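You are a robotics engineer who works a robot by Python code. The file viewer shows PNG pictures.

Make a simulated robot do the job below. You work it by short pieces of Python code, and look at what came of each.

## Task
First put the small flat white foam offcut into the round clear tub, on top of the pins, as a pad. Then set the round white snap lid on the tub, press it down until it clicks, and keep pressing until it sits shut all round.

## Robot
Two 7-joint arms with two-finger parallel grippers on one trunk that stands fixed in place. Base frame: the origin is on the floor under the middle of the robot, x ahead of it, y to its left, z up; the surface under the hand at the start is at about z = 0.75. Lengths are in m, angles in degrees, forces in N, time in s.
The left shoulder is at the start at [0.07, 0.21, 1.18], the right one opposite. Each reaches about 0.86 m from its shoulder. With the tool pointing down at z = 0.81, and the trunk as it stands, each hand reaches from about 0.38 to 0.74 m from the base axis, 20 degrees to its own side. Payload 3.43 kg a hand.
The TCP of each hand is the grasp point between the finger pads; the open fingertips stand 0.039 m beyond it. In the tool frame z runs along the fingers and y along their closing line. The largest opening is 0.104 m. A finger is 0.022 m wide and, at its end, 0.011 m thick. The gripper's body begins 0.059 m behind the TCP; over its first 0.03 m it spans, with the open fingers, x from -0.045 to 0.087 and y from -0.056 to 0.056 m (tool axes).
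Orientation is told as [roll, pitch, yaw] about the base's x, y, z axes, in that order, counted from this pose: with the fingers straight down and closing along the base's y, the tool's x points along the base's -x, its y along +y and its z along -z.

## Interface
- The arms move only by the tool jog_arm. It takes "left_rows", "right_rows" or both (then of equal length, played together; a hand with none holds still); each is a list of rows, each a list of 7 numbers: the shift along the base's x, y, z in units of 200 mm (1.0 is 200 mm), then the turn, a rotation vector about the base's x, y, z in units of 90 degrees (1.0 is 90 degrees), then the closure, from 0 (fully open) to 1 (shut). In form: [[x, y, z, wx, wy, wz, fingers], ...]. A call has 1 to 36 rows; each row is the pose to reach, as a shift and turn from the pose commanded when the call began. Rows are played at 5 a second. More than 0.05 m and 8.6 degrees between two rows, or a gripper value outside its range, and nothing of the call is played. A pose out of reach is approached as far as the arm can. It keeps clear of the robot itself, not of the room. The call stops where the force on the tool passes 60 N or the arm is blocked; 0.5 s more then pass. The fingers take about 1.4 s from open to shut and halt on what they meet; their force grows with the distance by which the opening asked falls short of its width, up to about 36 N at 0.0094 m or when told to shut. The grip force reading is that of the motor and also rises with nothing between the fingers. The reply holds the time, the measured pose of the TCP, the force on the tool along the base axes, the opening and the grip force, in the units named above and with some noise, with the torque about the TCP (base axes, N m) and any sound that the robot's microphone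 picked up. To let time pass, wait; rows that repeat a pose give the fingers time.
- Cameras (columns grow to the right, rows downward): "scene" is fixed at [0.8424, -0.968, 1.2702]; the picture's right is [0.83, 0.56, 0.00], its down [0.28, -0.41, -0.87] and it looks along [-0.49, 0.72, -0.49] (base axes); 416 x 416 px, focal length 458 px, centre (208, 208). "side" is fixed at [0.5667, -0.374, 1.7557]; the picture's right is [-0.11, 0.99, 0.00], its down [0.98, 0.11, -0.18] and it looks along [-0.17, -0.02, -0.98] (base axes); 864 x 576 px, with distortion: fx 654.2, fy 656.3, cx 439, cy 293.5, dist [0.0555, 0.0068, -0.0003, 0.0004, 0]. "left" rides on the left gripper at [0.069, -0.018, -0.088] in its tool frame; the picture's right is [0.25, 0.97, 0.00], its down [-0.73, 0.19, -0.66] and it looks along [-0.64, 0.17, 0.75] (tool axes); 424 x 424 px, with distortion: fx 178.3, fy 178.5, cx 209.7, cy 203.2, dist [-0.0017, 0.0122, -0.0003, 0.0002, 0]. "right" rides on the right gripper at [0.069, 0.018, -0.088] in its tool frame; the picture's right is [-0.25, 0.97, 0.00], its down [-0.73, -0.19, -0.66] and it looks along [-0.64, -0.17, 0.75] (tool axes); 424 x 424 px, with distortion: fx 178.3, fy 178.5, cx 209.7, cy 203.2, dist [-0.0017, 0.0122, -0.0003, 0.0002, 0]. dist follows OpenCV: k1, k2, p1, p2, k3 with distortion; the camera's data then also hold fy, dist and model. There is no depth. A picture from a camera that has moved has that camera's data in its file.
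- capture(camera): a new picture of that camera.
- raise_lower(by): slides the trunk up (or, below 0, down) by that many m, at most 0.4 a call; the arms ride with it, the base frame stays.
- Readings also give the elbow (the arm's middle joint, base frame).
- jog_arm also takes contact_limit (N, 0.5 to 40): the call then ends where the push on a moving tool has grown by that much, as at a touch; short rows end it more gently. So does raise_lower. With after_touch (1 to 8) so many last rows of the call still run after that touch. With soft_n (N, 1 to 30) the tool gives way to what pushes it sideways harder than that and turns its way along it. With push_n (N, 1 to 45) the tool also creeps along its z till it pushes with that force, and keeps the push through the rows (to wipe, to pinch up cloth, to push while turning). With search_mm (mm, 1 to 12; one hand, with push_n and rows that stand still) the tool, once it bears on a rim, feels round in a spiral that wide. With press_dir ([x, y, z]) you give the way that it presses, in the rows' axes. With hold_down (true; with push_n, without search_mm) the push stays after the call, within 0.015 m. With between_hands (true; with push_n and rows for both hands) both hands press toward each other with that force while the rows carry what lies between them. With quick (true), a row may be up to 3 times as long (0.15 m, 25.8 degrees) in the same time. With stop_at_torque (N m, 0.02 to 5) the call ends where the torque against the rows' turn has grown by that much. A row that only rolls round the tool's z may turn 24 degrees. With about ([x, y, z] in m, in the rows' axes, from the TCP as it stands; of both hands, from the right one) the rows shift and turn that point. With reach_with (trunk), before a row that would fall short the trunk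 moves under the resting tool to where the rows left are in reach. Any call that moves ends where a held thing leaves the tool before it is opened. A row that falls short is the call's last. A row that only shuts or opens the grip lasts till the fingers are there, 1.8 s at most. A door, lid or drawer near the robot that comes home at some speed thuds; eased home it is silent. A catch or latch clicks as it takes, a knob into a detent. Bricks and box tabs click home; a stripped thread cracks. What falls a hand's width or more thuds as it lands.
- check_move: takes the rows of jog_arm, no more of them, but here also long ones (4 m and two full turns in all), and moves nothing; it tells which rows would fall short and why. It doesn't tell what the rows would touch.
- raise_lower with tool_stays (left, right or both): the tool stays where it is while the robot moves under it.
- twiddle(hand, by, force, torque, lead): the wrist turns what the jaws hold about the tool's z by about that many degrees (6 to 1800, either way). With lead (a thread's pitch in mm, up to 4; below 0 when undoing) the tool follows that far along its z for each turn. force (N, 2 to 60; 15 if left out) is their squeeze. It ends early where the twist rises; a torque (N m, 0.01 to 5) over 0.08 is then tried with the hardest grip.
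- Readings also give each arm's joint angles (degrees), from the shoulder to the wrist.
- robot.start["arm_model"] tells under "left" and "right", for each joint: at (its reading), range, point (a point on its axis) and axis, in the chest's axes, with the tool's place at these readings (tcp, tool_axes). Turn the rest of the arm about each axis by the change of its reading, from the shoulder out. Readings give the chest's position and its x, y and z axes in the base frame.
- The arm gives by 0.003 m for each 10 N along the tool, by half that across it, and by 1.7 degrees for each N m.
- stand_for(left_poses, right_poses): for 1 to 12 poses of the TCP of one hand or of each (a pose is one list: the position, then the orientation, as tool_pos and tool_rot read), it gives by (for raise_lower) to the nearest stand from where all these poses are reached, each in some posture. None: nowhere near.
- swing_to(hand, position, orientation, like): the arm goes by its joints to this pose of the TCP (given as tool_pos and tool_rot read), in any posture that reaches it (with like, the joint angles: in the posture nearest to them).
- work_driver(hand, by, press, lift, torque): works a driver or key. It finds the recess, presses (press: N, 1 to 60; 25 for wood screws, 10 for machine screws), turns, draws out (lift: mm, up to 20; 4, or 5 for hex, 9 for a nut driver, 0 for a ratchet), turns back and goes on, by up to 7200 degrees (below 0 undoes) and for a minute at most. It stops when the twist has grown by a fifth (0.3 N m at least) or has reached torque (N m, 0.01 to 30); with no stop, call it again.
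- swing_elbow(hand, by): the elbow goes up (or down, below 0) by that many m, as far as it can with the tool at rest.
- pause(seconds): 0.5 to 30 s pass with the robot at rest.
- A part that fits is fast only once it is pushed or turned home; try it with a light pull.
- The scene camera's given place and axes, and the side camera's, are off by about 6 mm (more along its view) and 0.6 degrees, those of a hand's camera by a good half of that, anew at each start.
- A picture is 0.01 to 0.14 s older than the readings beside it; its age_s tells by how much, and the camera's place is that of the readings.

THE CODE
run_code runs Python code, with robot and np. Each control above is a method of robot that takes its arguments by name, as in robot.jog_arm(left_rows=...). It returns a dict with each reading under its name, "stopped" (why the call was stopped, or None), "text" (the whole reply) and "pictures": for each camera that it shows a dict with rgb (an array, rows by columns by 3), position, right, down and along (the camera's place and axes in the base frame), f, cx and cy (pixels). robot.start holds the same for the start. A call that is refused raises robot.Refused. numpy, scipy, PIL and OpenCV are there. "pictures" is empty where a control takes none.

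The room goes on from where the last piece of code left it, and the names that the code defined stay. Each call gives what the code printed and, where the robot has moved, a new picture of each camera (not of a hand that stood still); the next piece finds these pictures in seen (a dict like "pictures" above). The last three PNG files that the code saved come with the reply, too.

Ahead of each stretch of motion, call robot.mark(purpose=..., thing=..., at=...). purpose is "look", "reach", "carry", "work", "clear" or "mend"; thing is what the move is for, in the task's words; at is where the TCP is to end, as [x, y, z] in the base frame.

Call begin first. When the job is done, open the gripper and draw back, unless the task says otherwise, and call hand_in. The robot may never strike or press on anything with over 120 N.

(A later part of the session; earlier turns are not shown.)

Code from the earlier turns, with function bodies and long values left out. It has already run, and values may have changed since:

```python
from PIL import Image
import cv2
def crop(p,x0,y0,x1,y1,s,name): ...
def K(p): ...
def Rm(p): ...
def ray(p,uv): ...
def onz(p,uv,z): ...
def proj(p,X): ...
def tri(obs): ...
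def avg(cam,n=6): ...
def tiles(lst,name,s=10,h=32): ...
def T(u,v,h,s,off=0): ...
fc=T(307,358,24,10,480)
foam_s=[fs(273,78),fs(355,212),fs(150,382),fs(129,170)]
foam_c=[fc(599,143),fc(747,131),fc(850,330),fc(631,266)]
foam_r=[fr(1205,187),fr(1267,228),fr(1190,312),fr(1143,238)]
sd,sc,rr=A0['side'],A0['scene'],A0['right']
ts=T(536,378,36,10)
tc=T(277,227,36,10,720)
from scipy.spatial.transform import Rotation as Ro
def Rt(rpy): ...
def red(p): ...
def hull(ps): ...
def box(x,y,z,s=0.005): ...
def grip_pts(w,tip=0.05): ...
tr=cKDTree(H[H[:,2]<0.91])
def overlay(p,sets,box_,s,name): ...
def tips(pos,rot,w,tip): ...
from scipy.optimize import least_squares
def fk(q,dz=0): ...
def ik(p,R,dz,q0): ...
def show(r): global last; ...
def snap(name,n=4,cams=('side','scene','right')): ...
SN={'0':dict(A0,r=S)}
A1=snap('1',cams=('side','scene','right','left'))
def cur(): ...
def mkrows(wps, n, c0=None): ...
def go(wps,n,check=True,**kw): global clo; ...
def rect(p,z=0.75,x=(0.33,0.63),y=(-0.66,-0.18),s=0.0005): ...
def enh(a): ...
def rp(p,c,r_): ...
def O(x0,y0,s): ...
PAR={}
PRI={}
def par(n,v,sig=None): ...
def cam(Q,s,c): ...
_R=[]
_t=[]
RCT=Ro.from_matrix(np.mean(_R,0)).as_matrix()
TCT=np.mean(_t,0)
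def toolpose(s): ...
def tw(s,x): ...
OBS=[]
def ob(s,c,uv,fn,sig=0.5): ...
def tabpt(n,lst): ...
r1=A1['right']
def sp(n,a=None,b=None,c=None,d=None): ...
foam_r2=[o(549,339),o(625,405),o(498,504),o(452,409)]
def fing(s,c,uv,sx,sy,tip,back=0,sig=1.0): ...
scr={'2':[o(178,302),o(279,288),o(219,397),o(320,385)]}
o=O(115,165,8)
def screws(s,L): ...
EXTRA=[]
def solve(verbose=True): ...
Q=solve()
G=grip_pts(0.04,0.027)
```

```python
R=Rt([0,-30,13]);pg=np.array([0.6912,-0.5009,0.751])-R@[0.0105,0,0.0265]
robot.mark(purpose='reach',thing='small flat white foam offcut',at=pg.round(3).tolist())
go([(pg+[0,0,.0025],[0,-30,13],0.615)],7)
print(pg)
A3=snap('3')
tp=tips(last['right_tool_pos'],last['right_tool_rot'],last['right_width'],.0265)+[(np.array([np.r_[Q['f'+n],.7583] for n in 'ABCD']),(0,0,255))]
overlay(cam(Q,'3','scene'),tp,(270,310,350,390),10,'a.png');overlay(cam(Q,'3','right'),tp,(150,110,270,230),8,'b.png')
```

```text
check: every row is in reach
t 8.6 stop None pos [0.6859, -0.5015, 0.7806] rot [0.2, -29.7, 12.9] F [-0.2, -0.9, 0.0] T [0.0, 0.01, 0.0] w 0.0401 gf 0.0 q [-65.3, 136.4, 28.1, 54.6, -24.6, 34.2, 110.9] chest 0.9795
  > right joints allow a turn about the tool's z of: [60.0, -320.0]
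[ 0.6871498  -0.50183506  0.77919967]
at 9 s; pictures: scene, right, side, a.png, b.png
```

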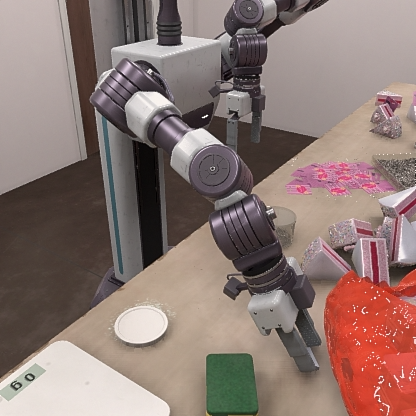

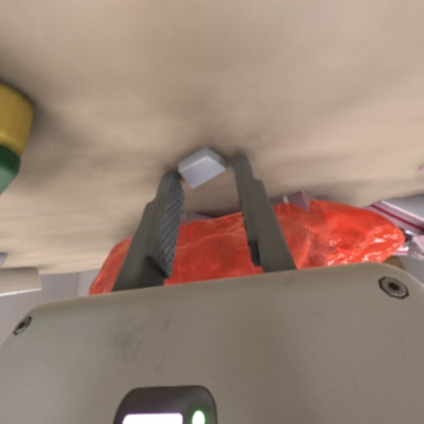

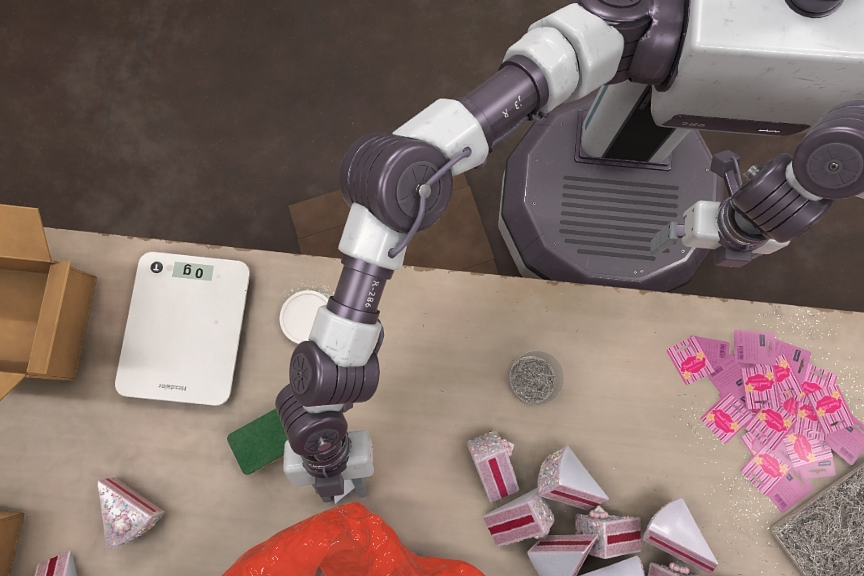

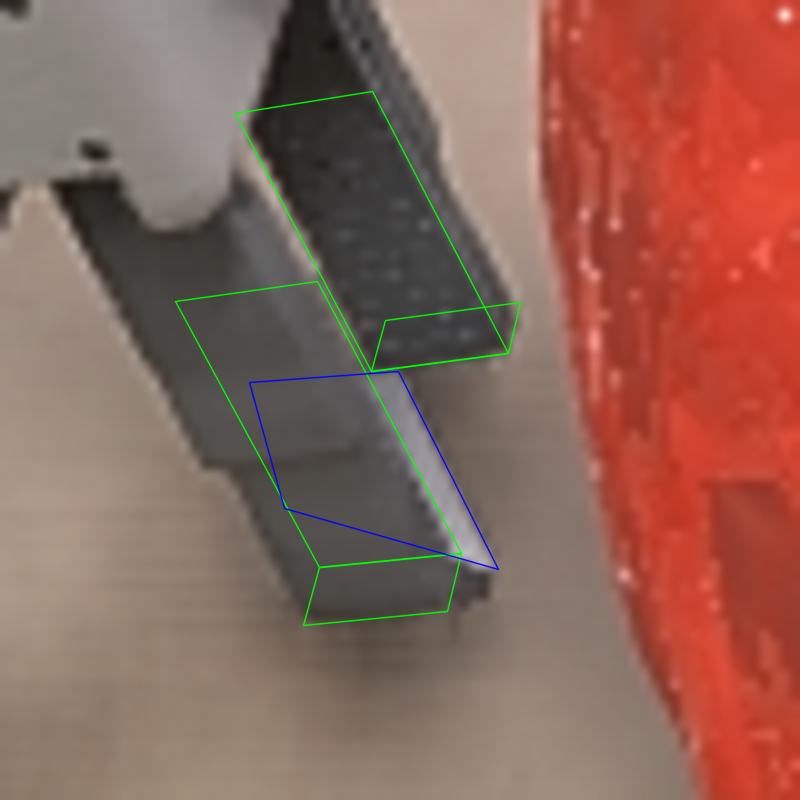

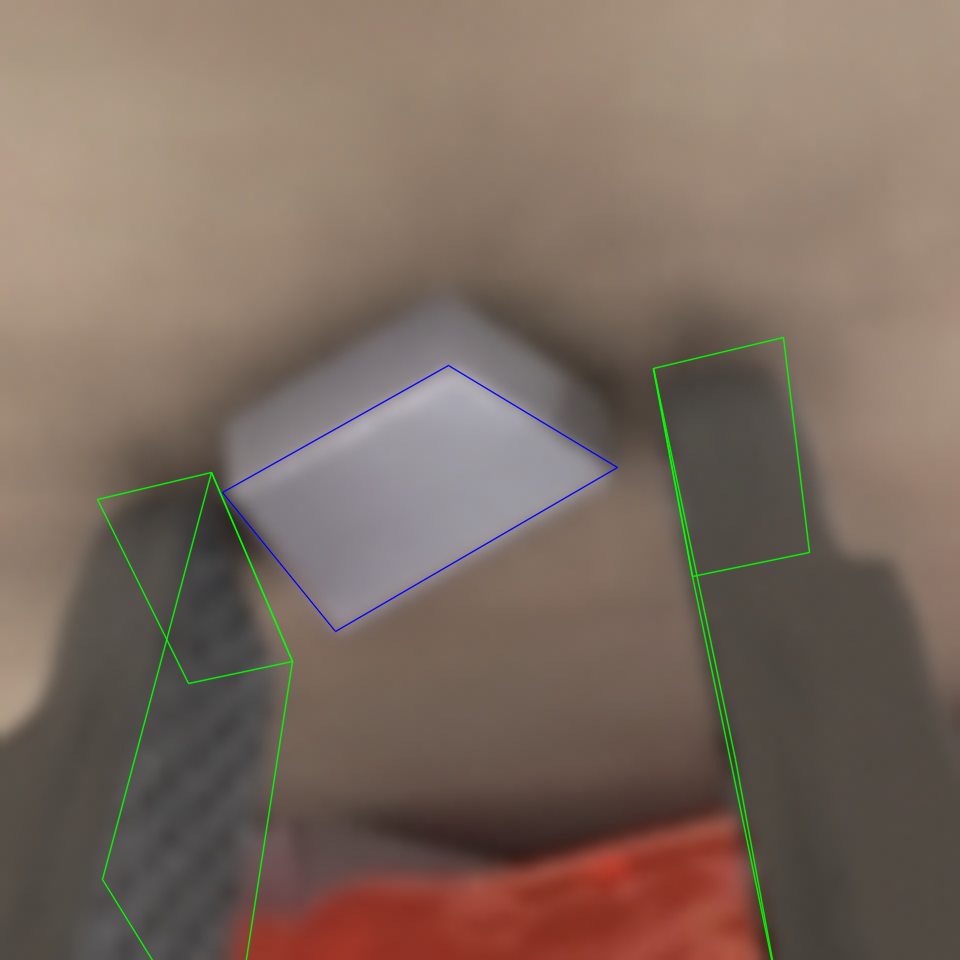

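```python
d=np.array([0.0011,0.0002,-0.002])/0.2
rows=[list(d*0.4)+[0,0,0,0.67],list(d)+[0,0,0,0.73],list(d)+[0,0,0,0.73],list(d)+[0,0,0,0.73]]
r=robot.jog_arm(right_rows=rows);clo=0.73;show(r)
A4=snap('4')
crop(A4['right'],150,110,270,230,8,'b.png')
```

```text
t 10.8 stop None pos [0.6854, -0.5012, 0.7806] rot [0.1, -30.1, 13.0] F [-0.9, 0.1, 3.0] T [0.03, 0.06, 0.0] w 0.0324 gf 14.1 q [-65.2, 136.1, 28.2, 55.2, -24.4, 33.4, 110.8] chest 0.9796
  > right joints allow a turn about the tool's z of: [60.0, -320.0]
at 11 s; pictures: scene, right, side, b.png
```

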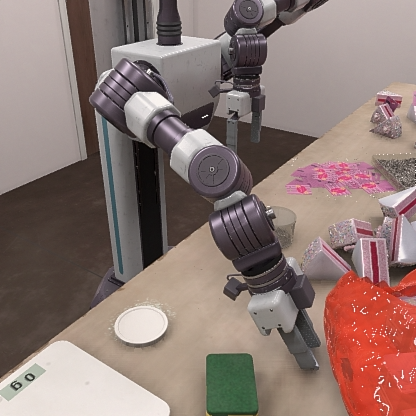

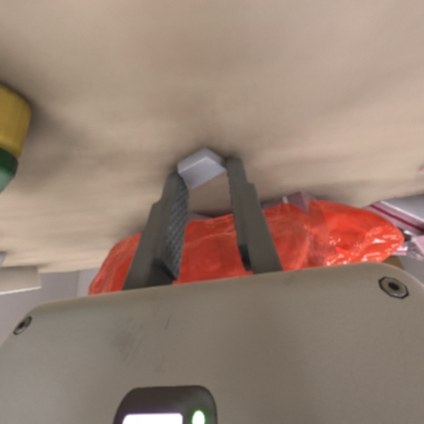

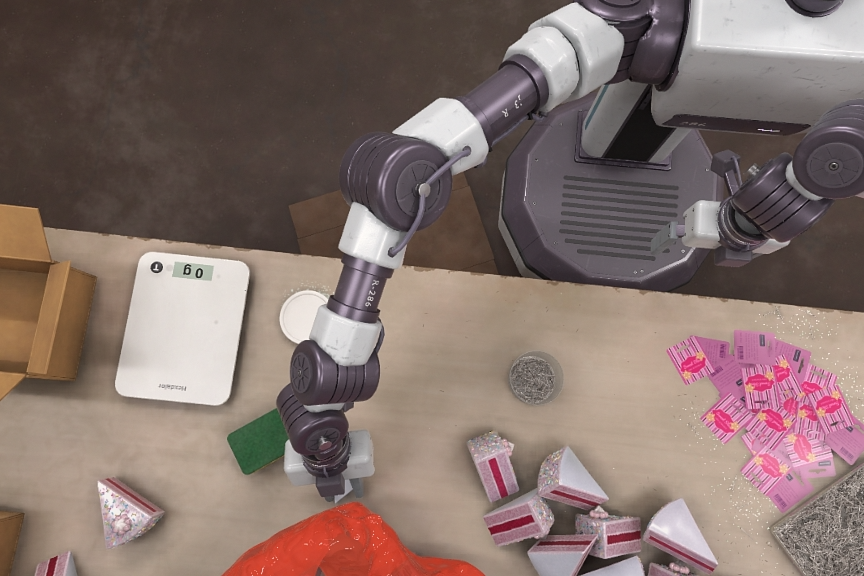

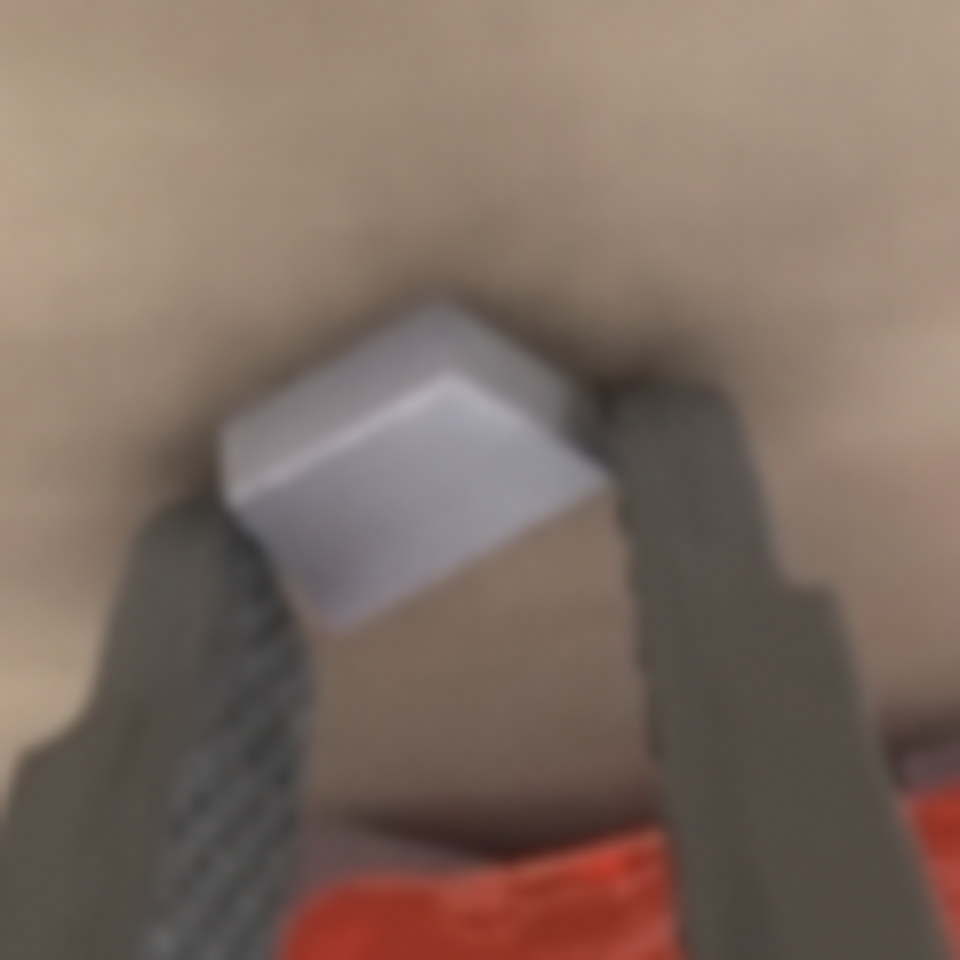

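```python
def circ(c,r,z,n=72,a=None):
    a=np.linspace(0,2*np.pi,n,endpoint=False) if a is None else np.radians(a)
    return np.c_[c[0]+r*np.cos(a),c[1]+r*np.sin(a),np.full(len(a),z)]
def circ_res(p,uv,c,r,z):
    X=onz(p,uv,z);d=X[:,:2]-c;u=d/np.linalg.norm(d,axis=1)[:,None]
    Y=np.c_[c+r*u,X[:,2]];t=proj(p,Y+1e-4*np.c_[-u[:,1],u[:,0],0*u[:,0]])-proj(p,Y);t/=np.linalg.norm(t,axis=1)[:,None]
    e=np.array(uv)-proj(p,Y);return e[:,0]*t[:,1]-e[:,1]*t[:,0]
from scipy.ndimage import map_coordinates,gaussian_filter1d
def edges(p,c,r,z,angs,feat,sign,w=2.5):
    # outward gradient of feat has the given sign
    im=feat(p['rgb'].astype(float));out=[]
    for a in angs:
        uv=proj(p,circ(c,r,z,a=a+np.linspace(-4,4,9)));t=np.gradient(uv,axis=0);t/=np.linalg.norm(t,axis=1)[:,None];nn=np.c_[t[:,1],-t[:,0]]
        if nn[4]@(uv[4]-proj(p,[c[0],c[1],z])[0])<0: nn=-nn
        s=np.arange(-w-2,w+2.01,0.1);pts=uv[:,None]+nn[:,None]*s[None,:,None]-0.5
        pr=map_coordinates(im,[pts[...,1],pts[...,0]],order=1).mean(0);gr=sign*gaussian_filter1d(pr,6,order=1);gr[abs(s)>w]=-1e9
        out.append(uv[4]+nn[4]*s[np.argmax(gr)])
    return np.array(out)
blue=lambda a:a[...,2]
warm=lambda a:a[...,0]*1.5-a[...,2]
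def ovl(p,sets,pts,box_,s):
    x0,y0,x1,y1=box_
    im=np.array(Image.fromarray(p['rgb']).crop(box_).resize((int((x1-x0)*s),int((y1-y0)*s)),Image.BICUBIC))
    for X,col in sets: cv2.polylines(im,[np.round((proj(p,X)-[x0,y0])*s).astype(np.int32)],True,col,1,cv2.LINE_AA)
    for u in pts: cv2.circle(im,tuple(np.round((u-[x0,y0])*s).astype(int).tolist()),2,(255,0,0),-1)
    return im
CE={}
o=O(110,80,4)
CE['tub','0','side']=np.array([ts(365,88),ts(634,360),ts(360,630),ts(560,170),ts(555,548)])
CE['tub','0','scene']=np.array([tc(1060,150),tc(887,250),tc(1279,265),tc(1110,350)])
CE['tub','0','right']=np.array([o(1072,172),o(1040,252),o(935,302),o(880,285),o(1020,118)])
for c in ('side','scene','right'): CE['lid','0',c]=edges(cam(Q,'0',c),np.array([0.450,-0.5915]),0.042,0.76,np.arange(0,360,20),blue,-1)
par('tub',[0.507,-0.24,0.039,0.805]);par('lid',[0.45,-0.5915,0.042,0.76])
EXTRA[:]=[lambda Q:np.concatenate([circ_res(cam(Q,s,c),uv,Q[n][:2],Q[n][2],Q[n][3])/0.6 for (n,s,c),uv in CE.items()])]
Q=solve()
for n,nm in (('tub','a.png'),('lid','b.png')):
    ims=[]
    for c in ('side','scene','right'):
        p=cam(Q,'0',c);u,v=proj(p,[Q[n][0],Q[n][1],Q[n][3]-.02*(n=='tub')])[0].astype(int)
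        sets=[(circ(Q[n][:2],Q[n][2],Q[n][3]),(0,255,0))]+([(circ(Q[n][:2],.0345,.751),(0,0,255)),(circ(Q[n][:2],.0345,.766),(0,255,255))] if n=='tub' else [(circ(Q[n][:2],Q[n][2],.751),(0,0,255))])
        ims.append(ovl(p,sets,CE[n,'0',c],(u-36,v-36,u+36,v+36),7))
    Image.fromarray(np.hstack(ims)).save(nm)
```

```text
rms 0.43 []
side [ 0.0012 -0.0005  0.0019 -0.0023 -0.0017  0.0042] [0.0041 0.004  0.0017 0.004  0.004  0.0019]
scene [-0.0051  0.0001 -0.0092  0.0025 -0.0047 -0.0033] [0.0016 0.0017 0.001  0.0021 0.0021 0.0012]
right [ 0.0022 -0.0021  0.0019 -0.0003  0.0021 -0.0003] [0.0003 0.0007 0.0008 0.0015 0.0015 0.0019]
zt [0.751] [0.001]
fh [0.0074] [0.0005]
tipo [0.0384] [0.0009]
tip49 [0.0284] [0.001]
hw [0.0102] [0.0002]
dw [0.0019] [0.0006]
padl [0.0692] [0.0007]
fA [ 0.6726 -0.4993] [0.0006 0.0004]
fB [ 0.6901 -0.4847] [0.0007 0.0005]
fC [ 0.7168 -0.5115] [0.0006 0.0005]
fD [ 0.687  -0.5184] [0.0007 0.0005]
scr [ 0.0119 -0.0557 -0.1026 -0.0781] [0.0002 0.0007 0.001  0.001 ]
tub [ 0.5067 -0.2402  0.0385  0.8068] [0.0007 0.001  0.0004 0.0014]
lid [ 0.4506 -0.5908  0.042   0.7592] [0.0005 0.0005 0.0002 0.0011]
at 11 s; pictures: a.png, b.png
```

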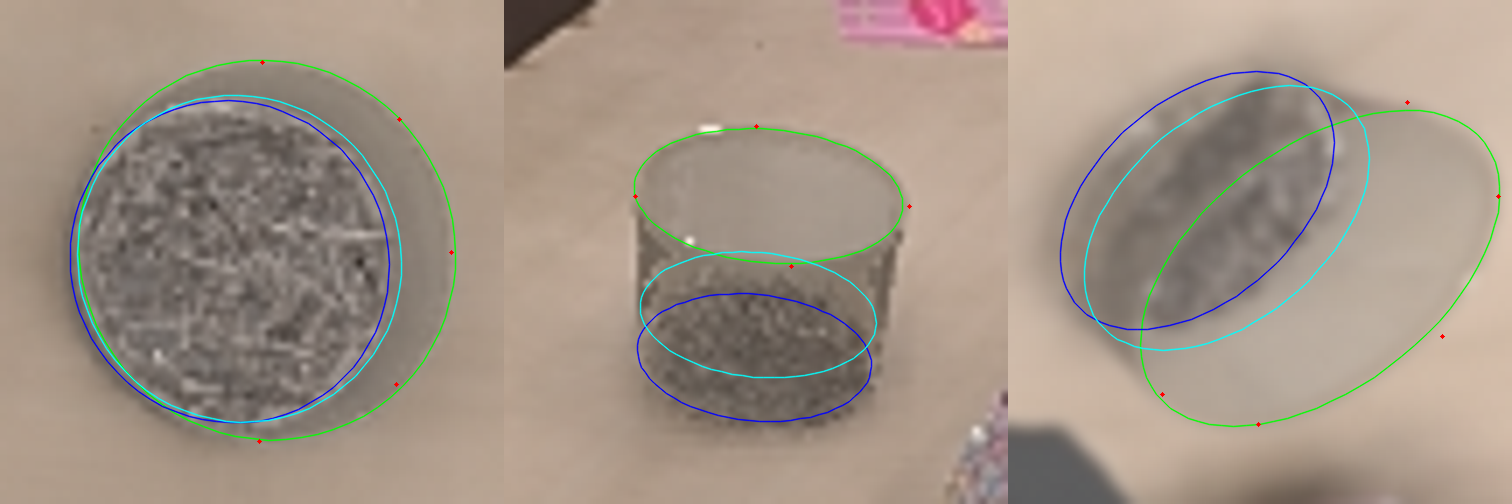

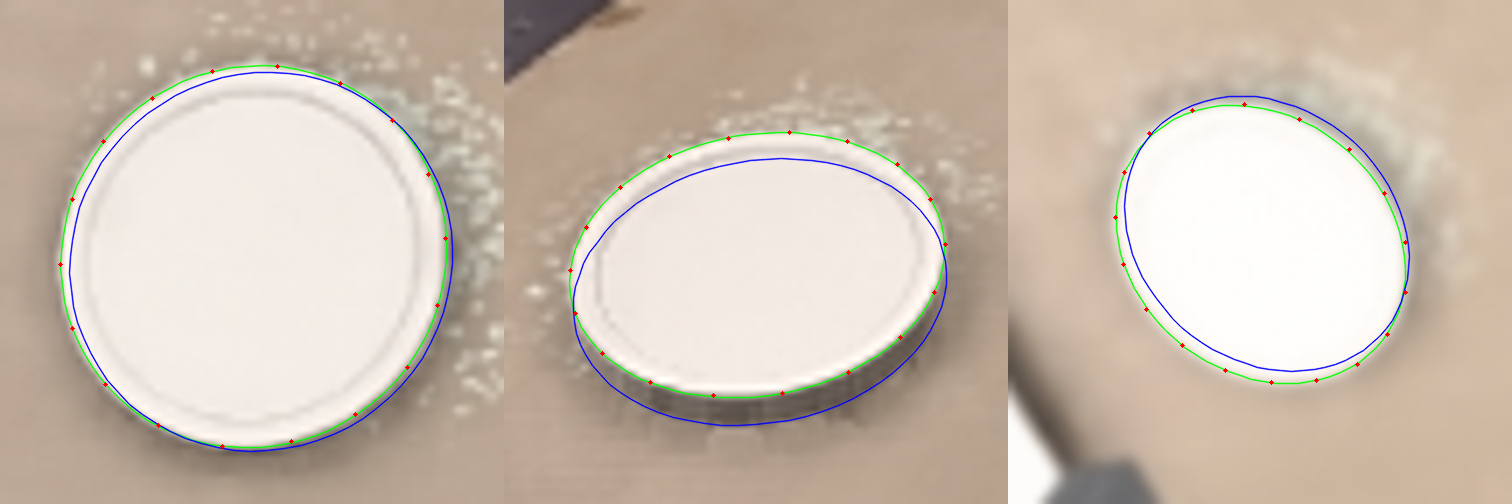

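```python
robot.mark(purpose='carry',thing='small flat white foam offcut',at=[0.508,-0.240,0.802])
wp=[([0.655,-0.503,0.828],[0,-29,13],clo),([0.555,-0.41,0.868],[0,-20,13],clo),([0.506,-0.240,0.866],[0,-10,13],clo)]
c=robot.check_move(right_rows=mkrows(wp,16));print(c['text'])
if 'every row is in reach' in c['text']:
    go(wp,16,check=False)
    A5=snap('5')
    n='tub';sets=[(circ(Q[n][:2],Q[n][2],Q[n][3]),(0,255,0)),(circ(Q[n][:2],.0355,.751),(0,0,255)),(circ(Q[n][:2],.0345,.763),(0,255,255))]
    Image.fromarray(ovl(cam(Q,'5','right'),sets,[],(120,60,290,230),6)).save('a.png')
    Image.fromarray(ovl(cam(Q,'5','scene'),sets,[],(230,150,330,260),9)).save('b.png')
```

```text
every row is in reach
t 15.3 stop None pos [0.5074, -0.2379, 0.8653] rot [0.1, -10.1, 12.7] F [0.9, 0.1, 0.0] T [0.01, -0.02, 0.01] w 0.0324 gf 14.4 q [-43.2, 143.3, 49.8, 111.2, -62.3, 21.9, 147.2] chest 0.979
  > right joints allow a turn about the tool's z of: [20.0, -320.0]
at 15 s; pictures: scene, right, side, a.png, b.png
```

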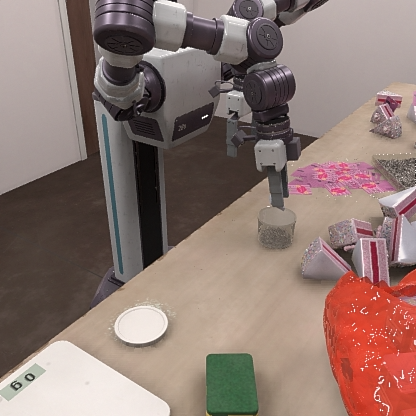

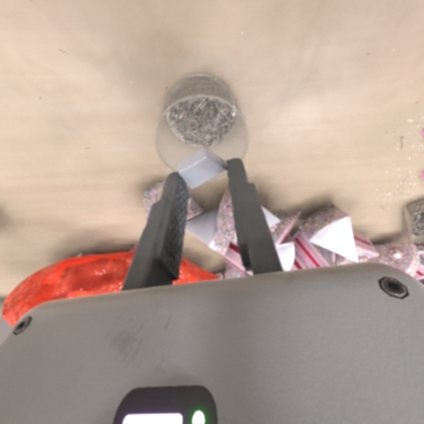

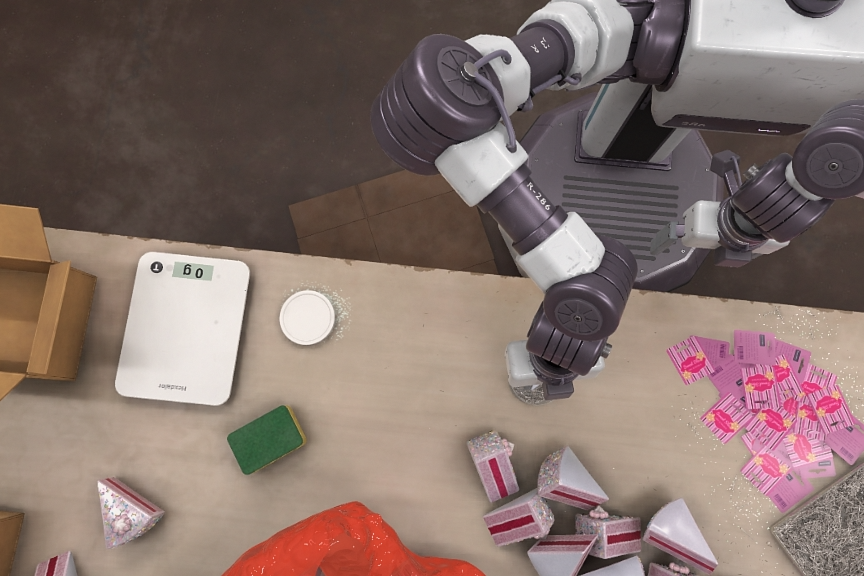

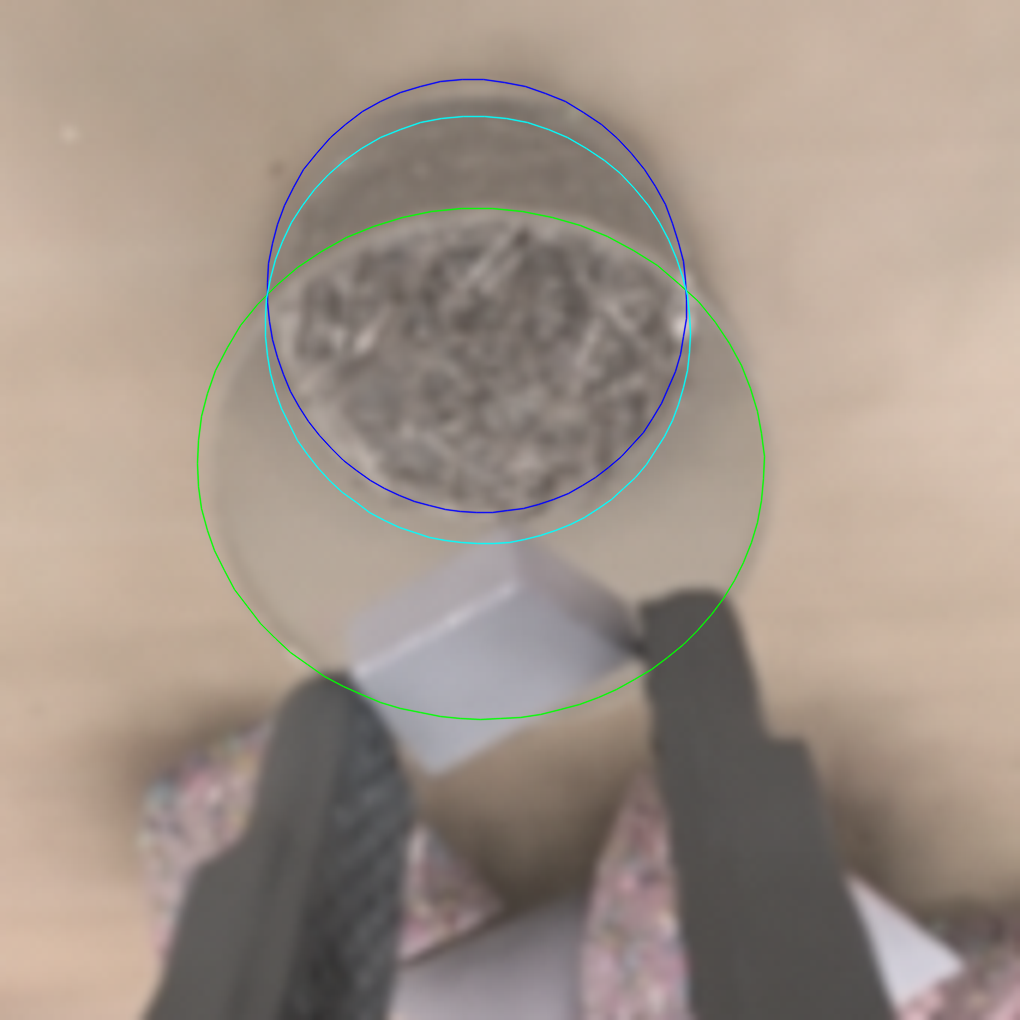

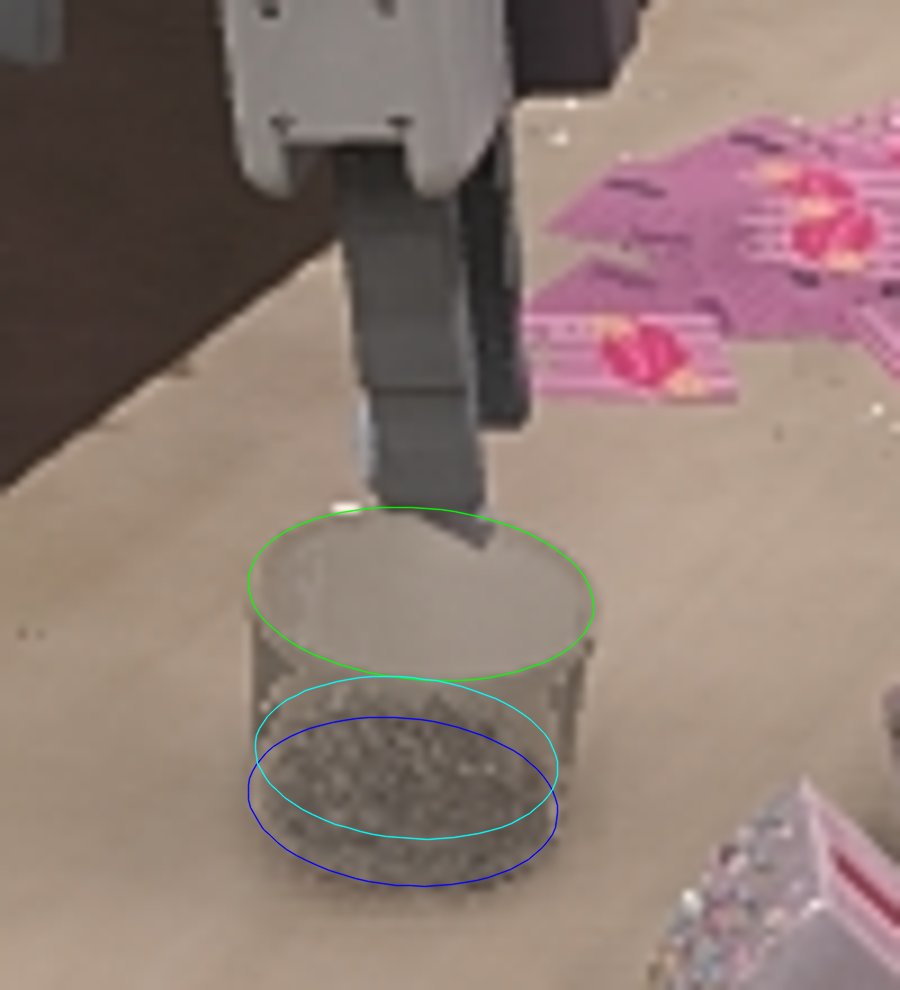

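```python
A5=snap('5',10)
def stretch(p,box_):
    x0,y0,x1,y1=box_;q=dict(p);a=p['rgb'].astype(float);w=a[y0:y1,x0:x1].reshape(-1,3)
    q['rgb']=np.clip((a-np.median(w,0))*3+140,0,255).astype(np.uint8);return q
p=cam(Q,'5','right')
redf=lambda a:a[...,0]
e1=edges(p,Q['tub'][:2]+[0,.001],Q['tub'][2],Q['tub'][3],list(range(72,135,8))+list(range(250,322,8)),redf,1)
e2=edges(cam(Q,'0','side'),Q['tub'][:2],Q['tub'][2],Q['tub'][3],range(10,215,15),redf,1,2)
e3=edges(cam(Q,'0','scene'),Q['tub'][:2],Q['tub'][2],Q['tub'][3],range(25,215,15),redf,1,2)
e4=edges(cam(Q,'0','right'),Q['tub'][:2],Q['tub'][2],Q['tub'][3],range(-40,140,15),redf,1,2)
CE['tub','5','right']=e1;CE['tub','0','side']=e2;CE['tub','0','scene']=e3;CE['tub','0','right']=e4
o=O(230,150,9);screws('5',[o(269,10),o(387,7),o(282,124),o(399,122)])
Q=solve()
n='tub';sets=[(circ(Q[n][:2],Q[n][2],Q[n][3]),(0,255,0))]
b=(140,60,270,190);Image.fromarray(ovl(stretch(cam(Q,'5','right'),b),sets,e1,b,8)).save('a.png')
ims=[]
for c in ('side','scene','right'):
    p=cam(Q,'0',c);u,v=proj(p,[Q[n][0],Q[n][1],Q[n][3]-.02])[0].astype(int);b=(u-36,v-36,u+36,v+36)
    ims.append(ovl(stretch(p,b),sets,CE[n,'0',c],b,7))
Image.fromarray(np.hstack(ims)).save('b.png')
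print(toolpose('5'))
```

```text
rms 0.46 []
side [ 0.0004  0.0005 -0.0005 -0.0013 -0.0001  0.0046] [0.0039 0.0036 0.0014 0.0036 0.0039 0.0015]
scene [-0.0054  0.0024 -0.0099  0.0049 -0.0042 -0.0047] [0.0012 0.0013 0.0009 0.0015 0.0014 0.001 ]
right [ 0.0018 -0.0024  0.0018  0.      0.0049  0.0002] [0.0003 0.0006 0.0007 0.0014 0.0012 0.0015]
zt [0.7502] [0.0009]
fh [0.0073] [0.0005]
tipo [0.0389] [0.0008]
tip49 [0.0291] [0.0009]
hw [0.0103] [0.0002]
dw [0.0022] [0.0006]
padl [0.0694] [0.0007]
fA [ 0.6729 -0.499 ] [0.0006 0.0004]
fB [ 0.6905 -0.4843] [0.0006 0.0005]
fC [ 0.7172 -0.5112] [0.0006 0.0005]
fD [ 0.6874 -0.5182] [0.0006 0.0005]
scr [ 0.0119 -0.0563 -0.1019 -0.0774] [0.0002 0.0007 0.0008 0.0008]
tub [ 0.5074 -0.2388  0.0383  0.8072] [0.0005 0.0003 0.0002 0.0009]
lid [ 0.4505 -0.5905  0.0421  0.758 ] [0.0005 0.0004 0.0002 0.001 ]
(array([ 0.507306  , -0.23771387,  0.86544846]), array([[-0.96064463, -0.22000163,  0.16998805],
       [-0.21573511,  0.97549067,  0.04317256],
       [-0.1753373 ,  0.00484532, -0.98447987]]))
at 15 s; pictures: a.png, b.png
```

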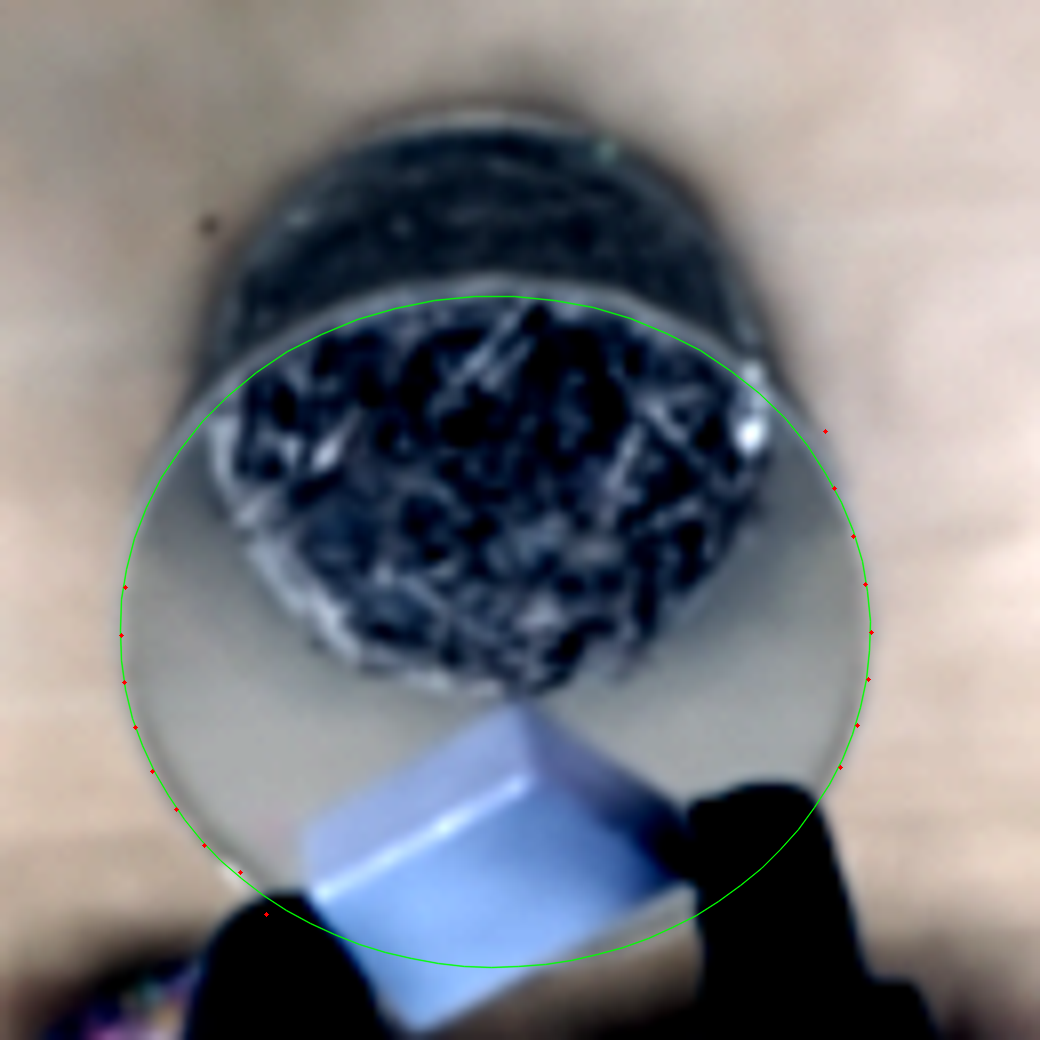

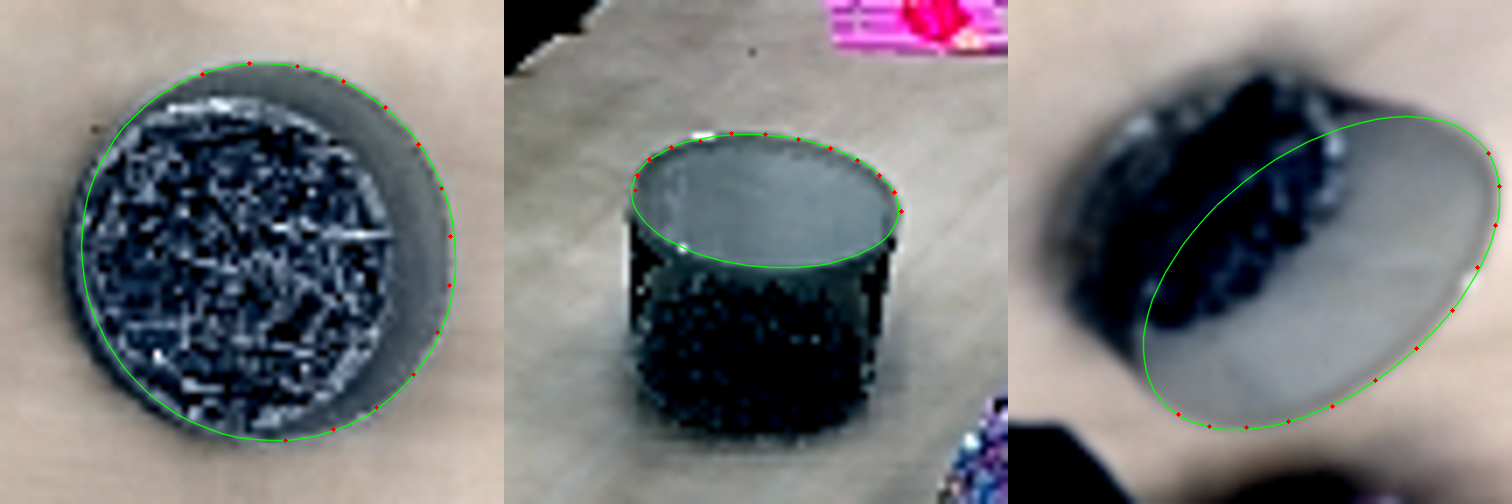

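```python
r=go([([0.5068,-0.2392,0.8005],[0,-10,13],clo)],8,check=False,contact_limit=3)
A6=snap('6',8)
n='tub';sets=[(circ(Q[n][:2],Q[n][2],Q[n][3]),(0,255,0)),(circ(Q[n][:2],.034,.76),(0,255,255))]
b=(120,100,310,300);Image.fromarray(ovl(cam(Q,'6','right'),sets,[],b,5)).save('a.png')
Image.fromarray(ovl(cam(Q,'6','scene'),sets,[],(230,160,330,260),9)).save('b.png')
```

```text
t 18.5 stop None pos [0.5056, -0.2407, 0.8] rot [0.1, -10.0, 13.2] F [0.0, -0.5, -0.6] T [0.0, -0.01, 0.0] w 0.0324 gf 13.8 q [-50.2, 142.3, 47.1, 114.0, -57.3, 12.9, 148.2] chest 0.979
  > right joints allow a turn about the tool's z of: [20.0, -320.0]
at 19 s; pictures: scene, right, side, a.png, b.png
```

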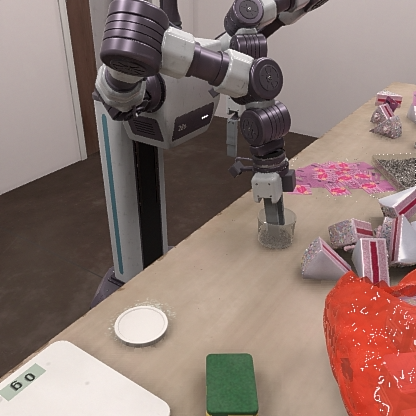

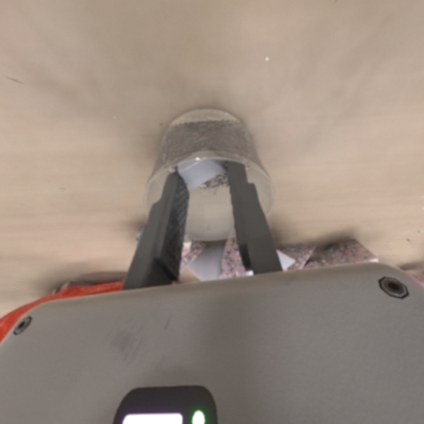

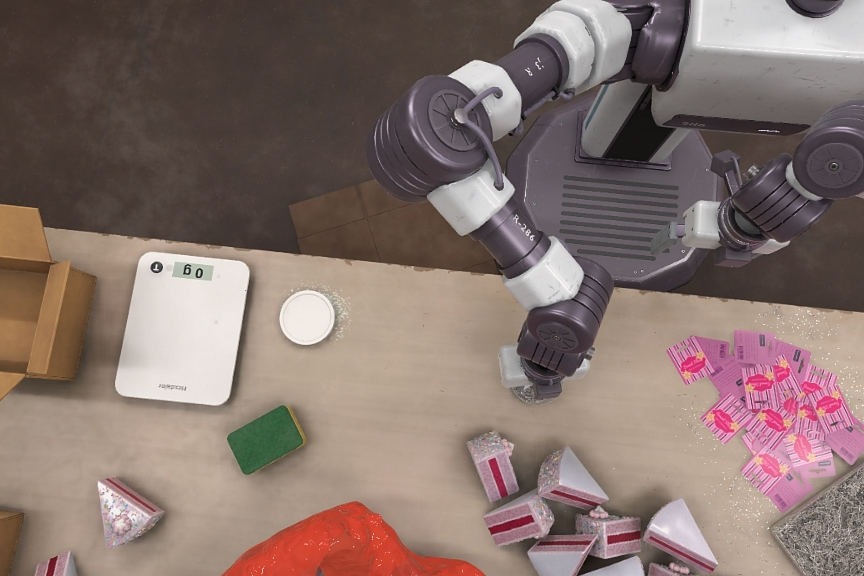

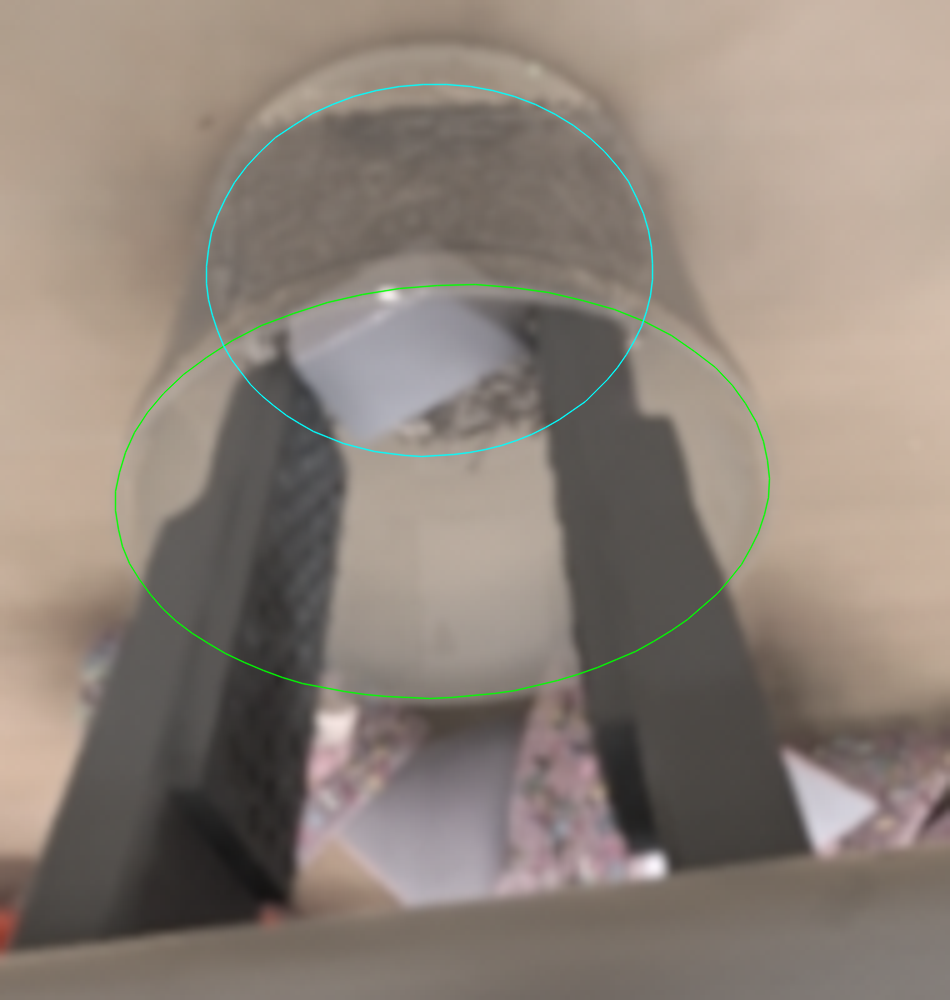

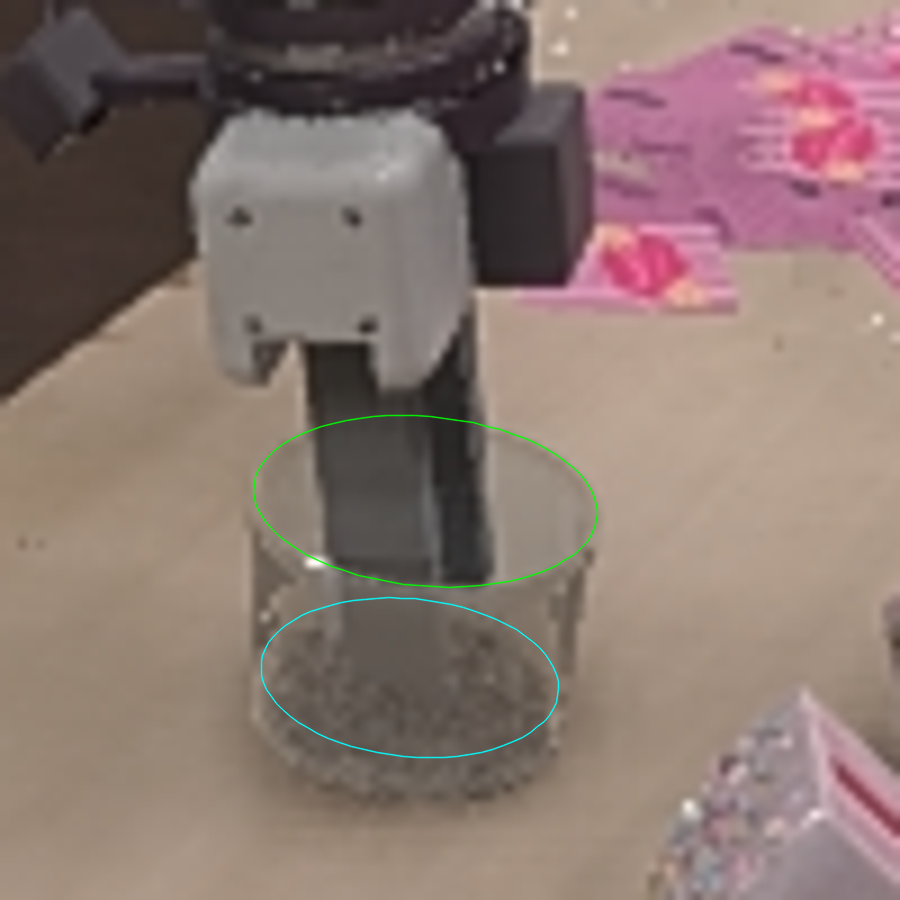

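```python
robot.mark(purpose='clear',thing='small flat white foam offcut',at=[0.506,-0.239,0.865])
dx,dy=0.0007/0.2,0.001/0.2
rows=[[dx,dy,0,0,0,0,0.645]]*3+[[dx*.5,dy*.5,z/0.2,0,0,0,0.645] for z in (0.004,0.013,0.026,0.042,0.057,0.065)]
r=robot.jog_arm(right_rows=rows);clo=0.645;show(r)
A7=snap('7',10)
b=(140,60,270,190);Image.fromarray(ovl(stretch(cam(Q,'7','right'),b),sets[:1],[],b,8)).save('a.png')
Image.fromarray(ovl(cam(Q,'7','scene'),[],[],(230,160,330,260),9)).save('b.png')
```

```text
t 20.9 stop None pos [0.508, -0.2395, 0.8656] rot [0.2, -10.0, 13.2] F [-0.4, 0.0, 1.5] T [0.0, -0.03, -0.02] w 0.0362 gf 0.1 q [-43.1, 143.0, 49.6, 111.0, -62.3, 22.1, 146.3] chest 0.9791
  > right joints allow a turn about the tool's z of: [30.0, -320.0]
at 21 s; pictures: scene, right, side, a.png, b.png
```

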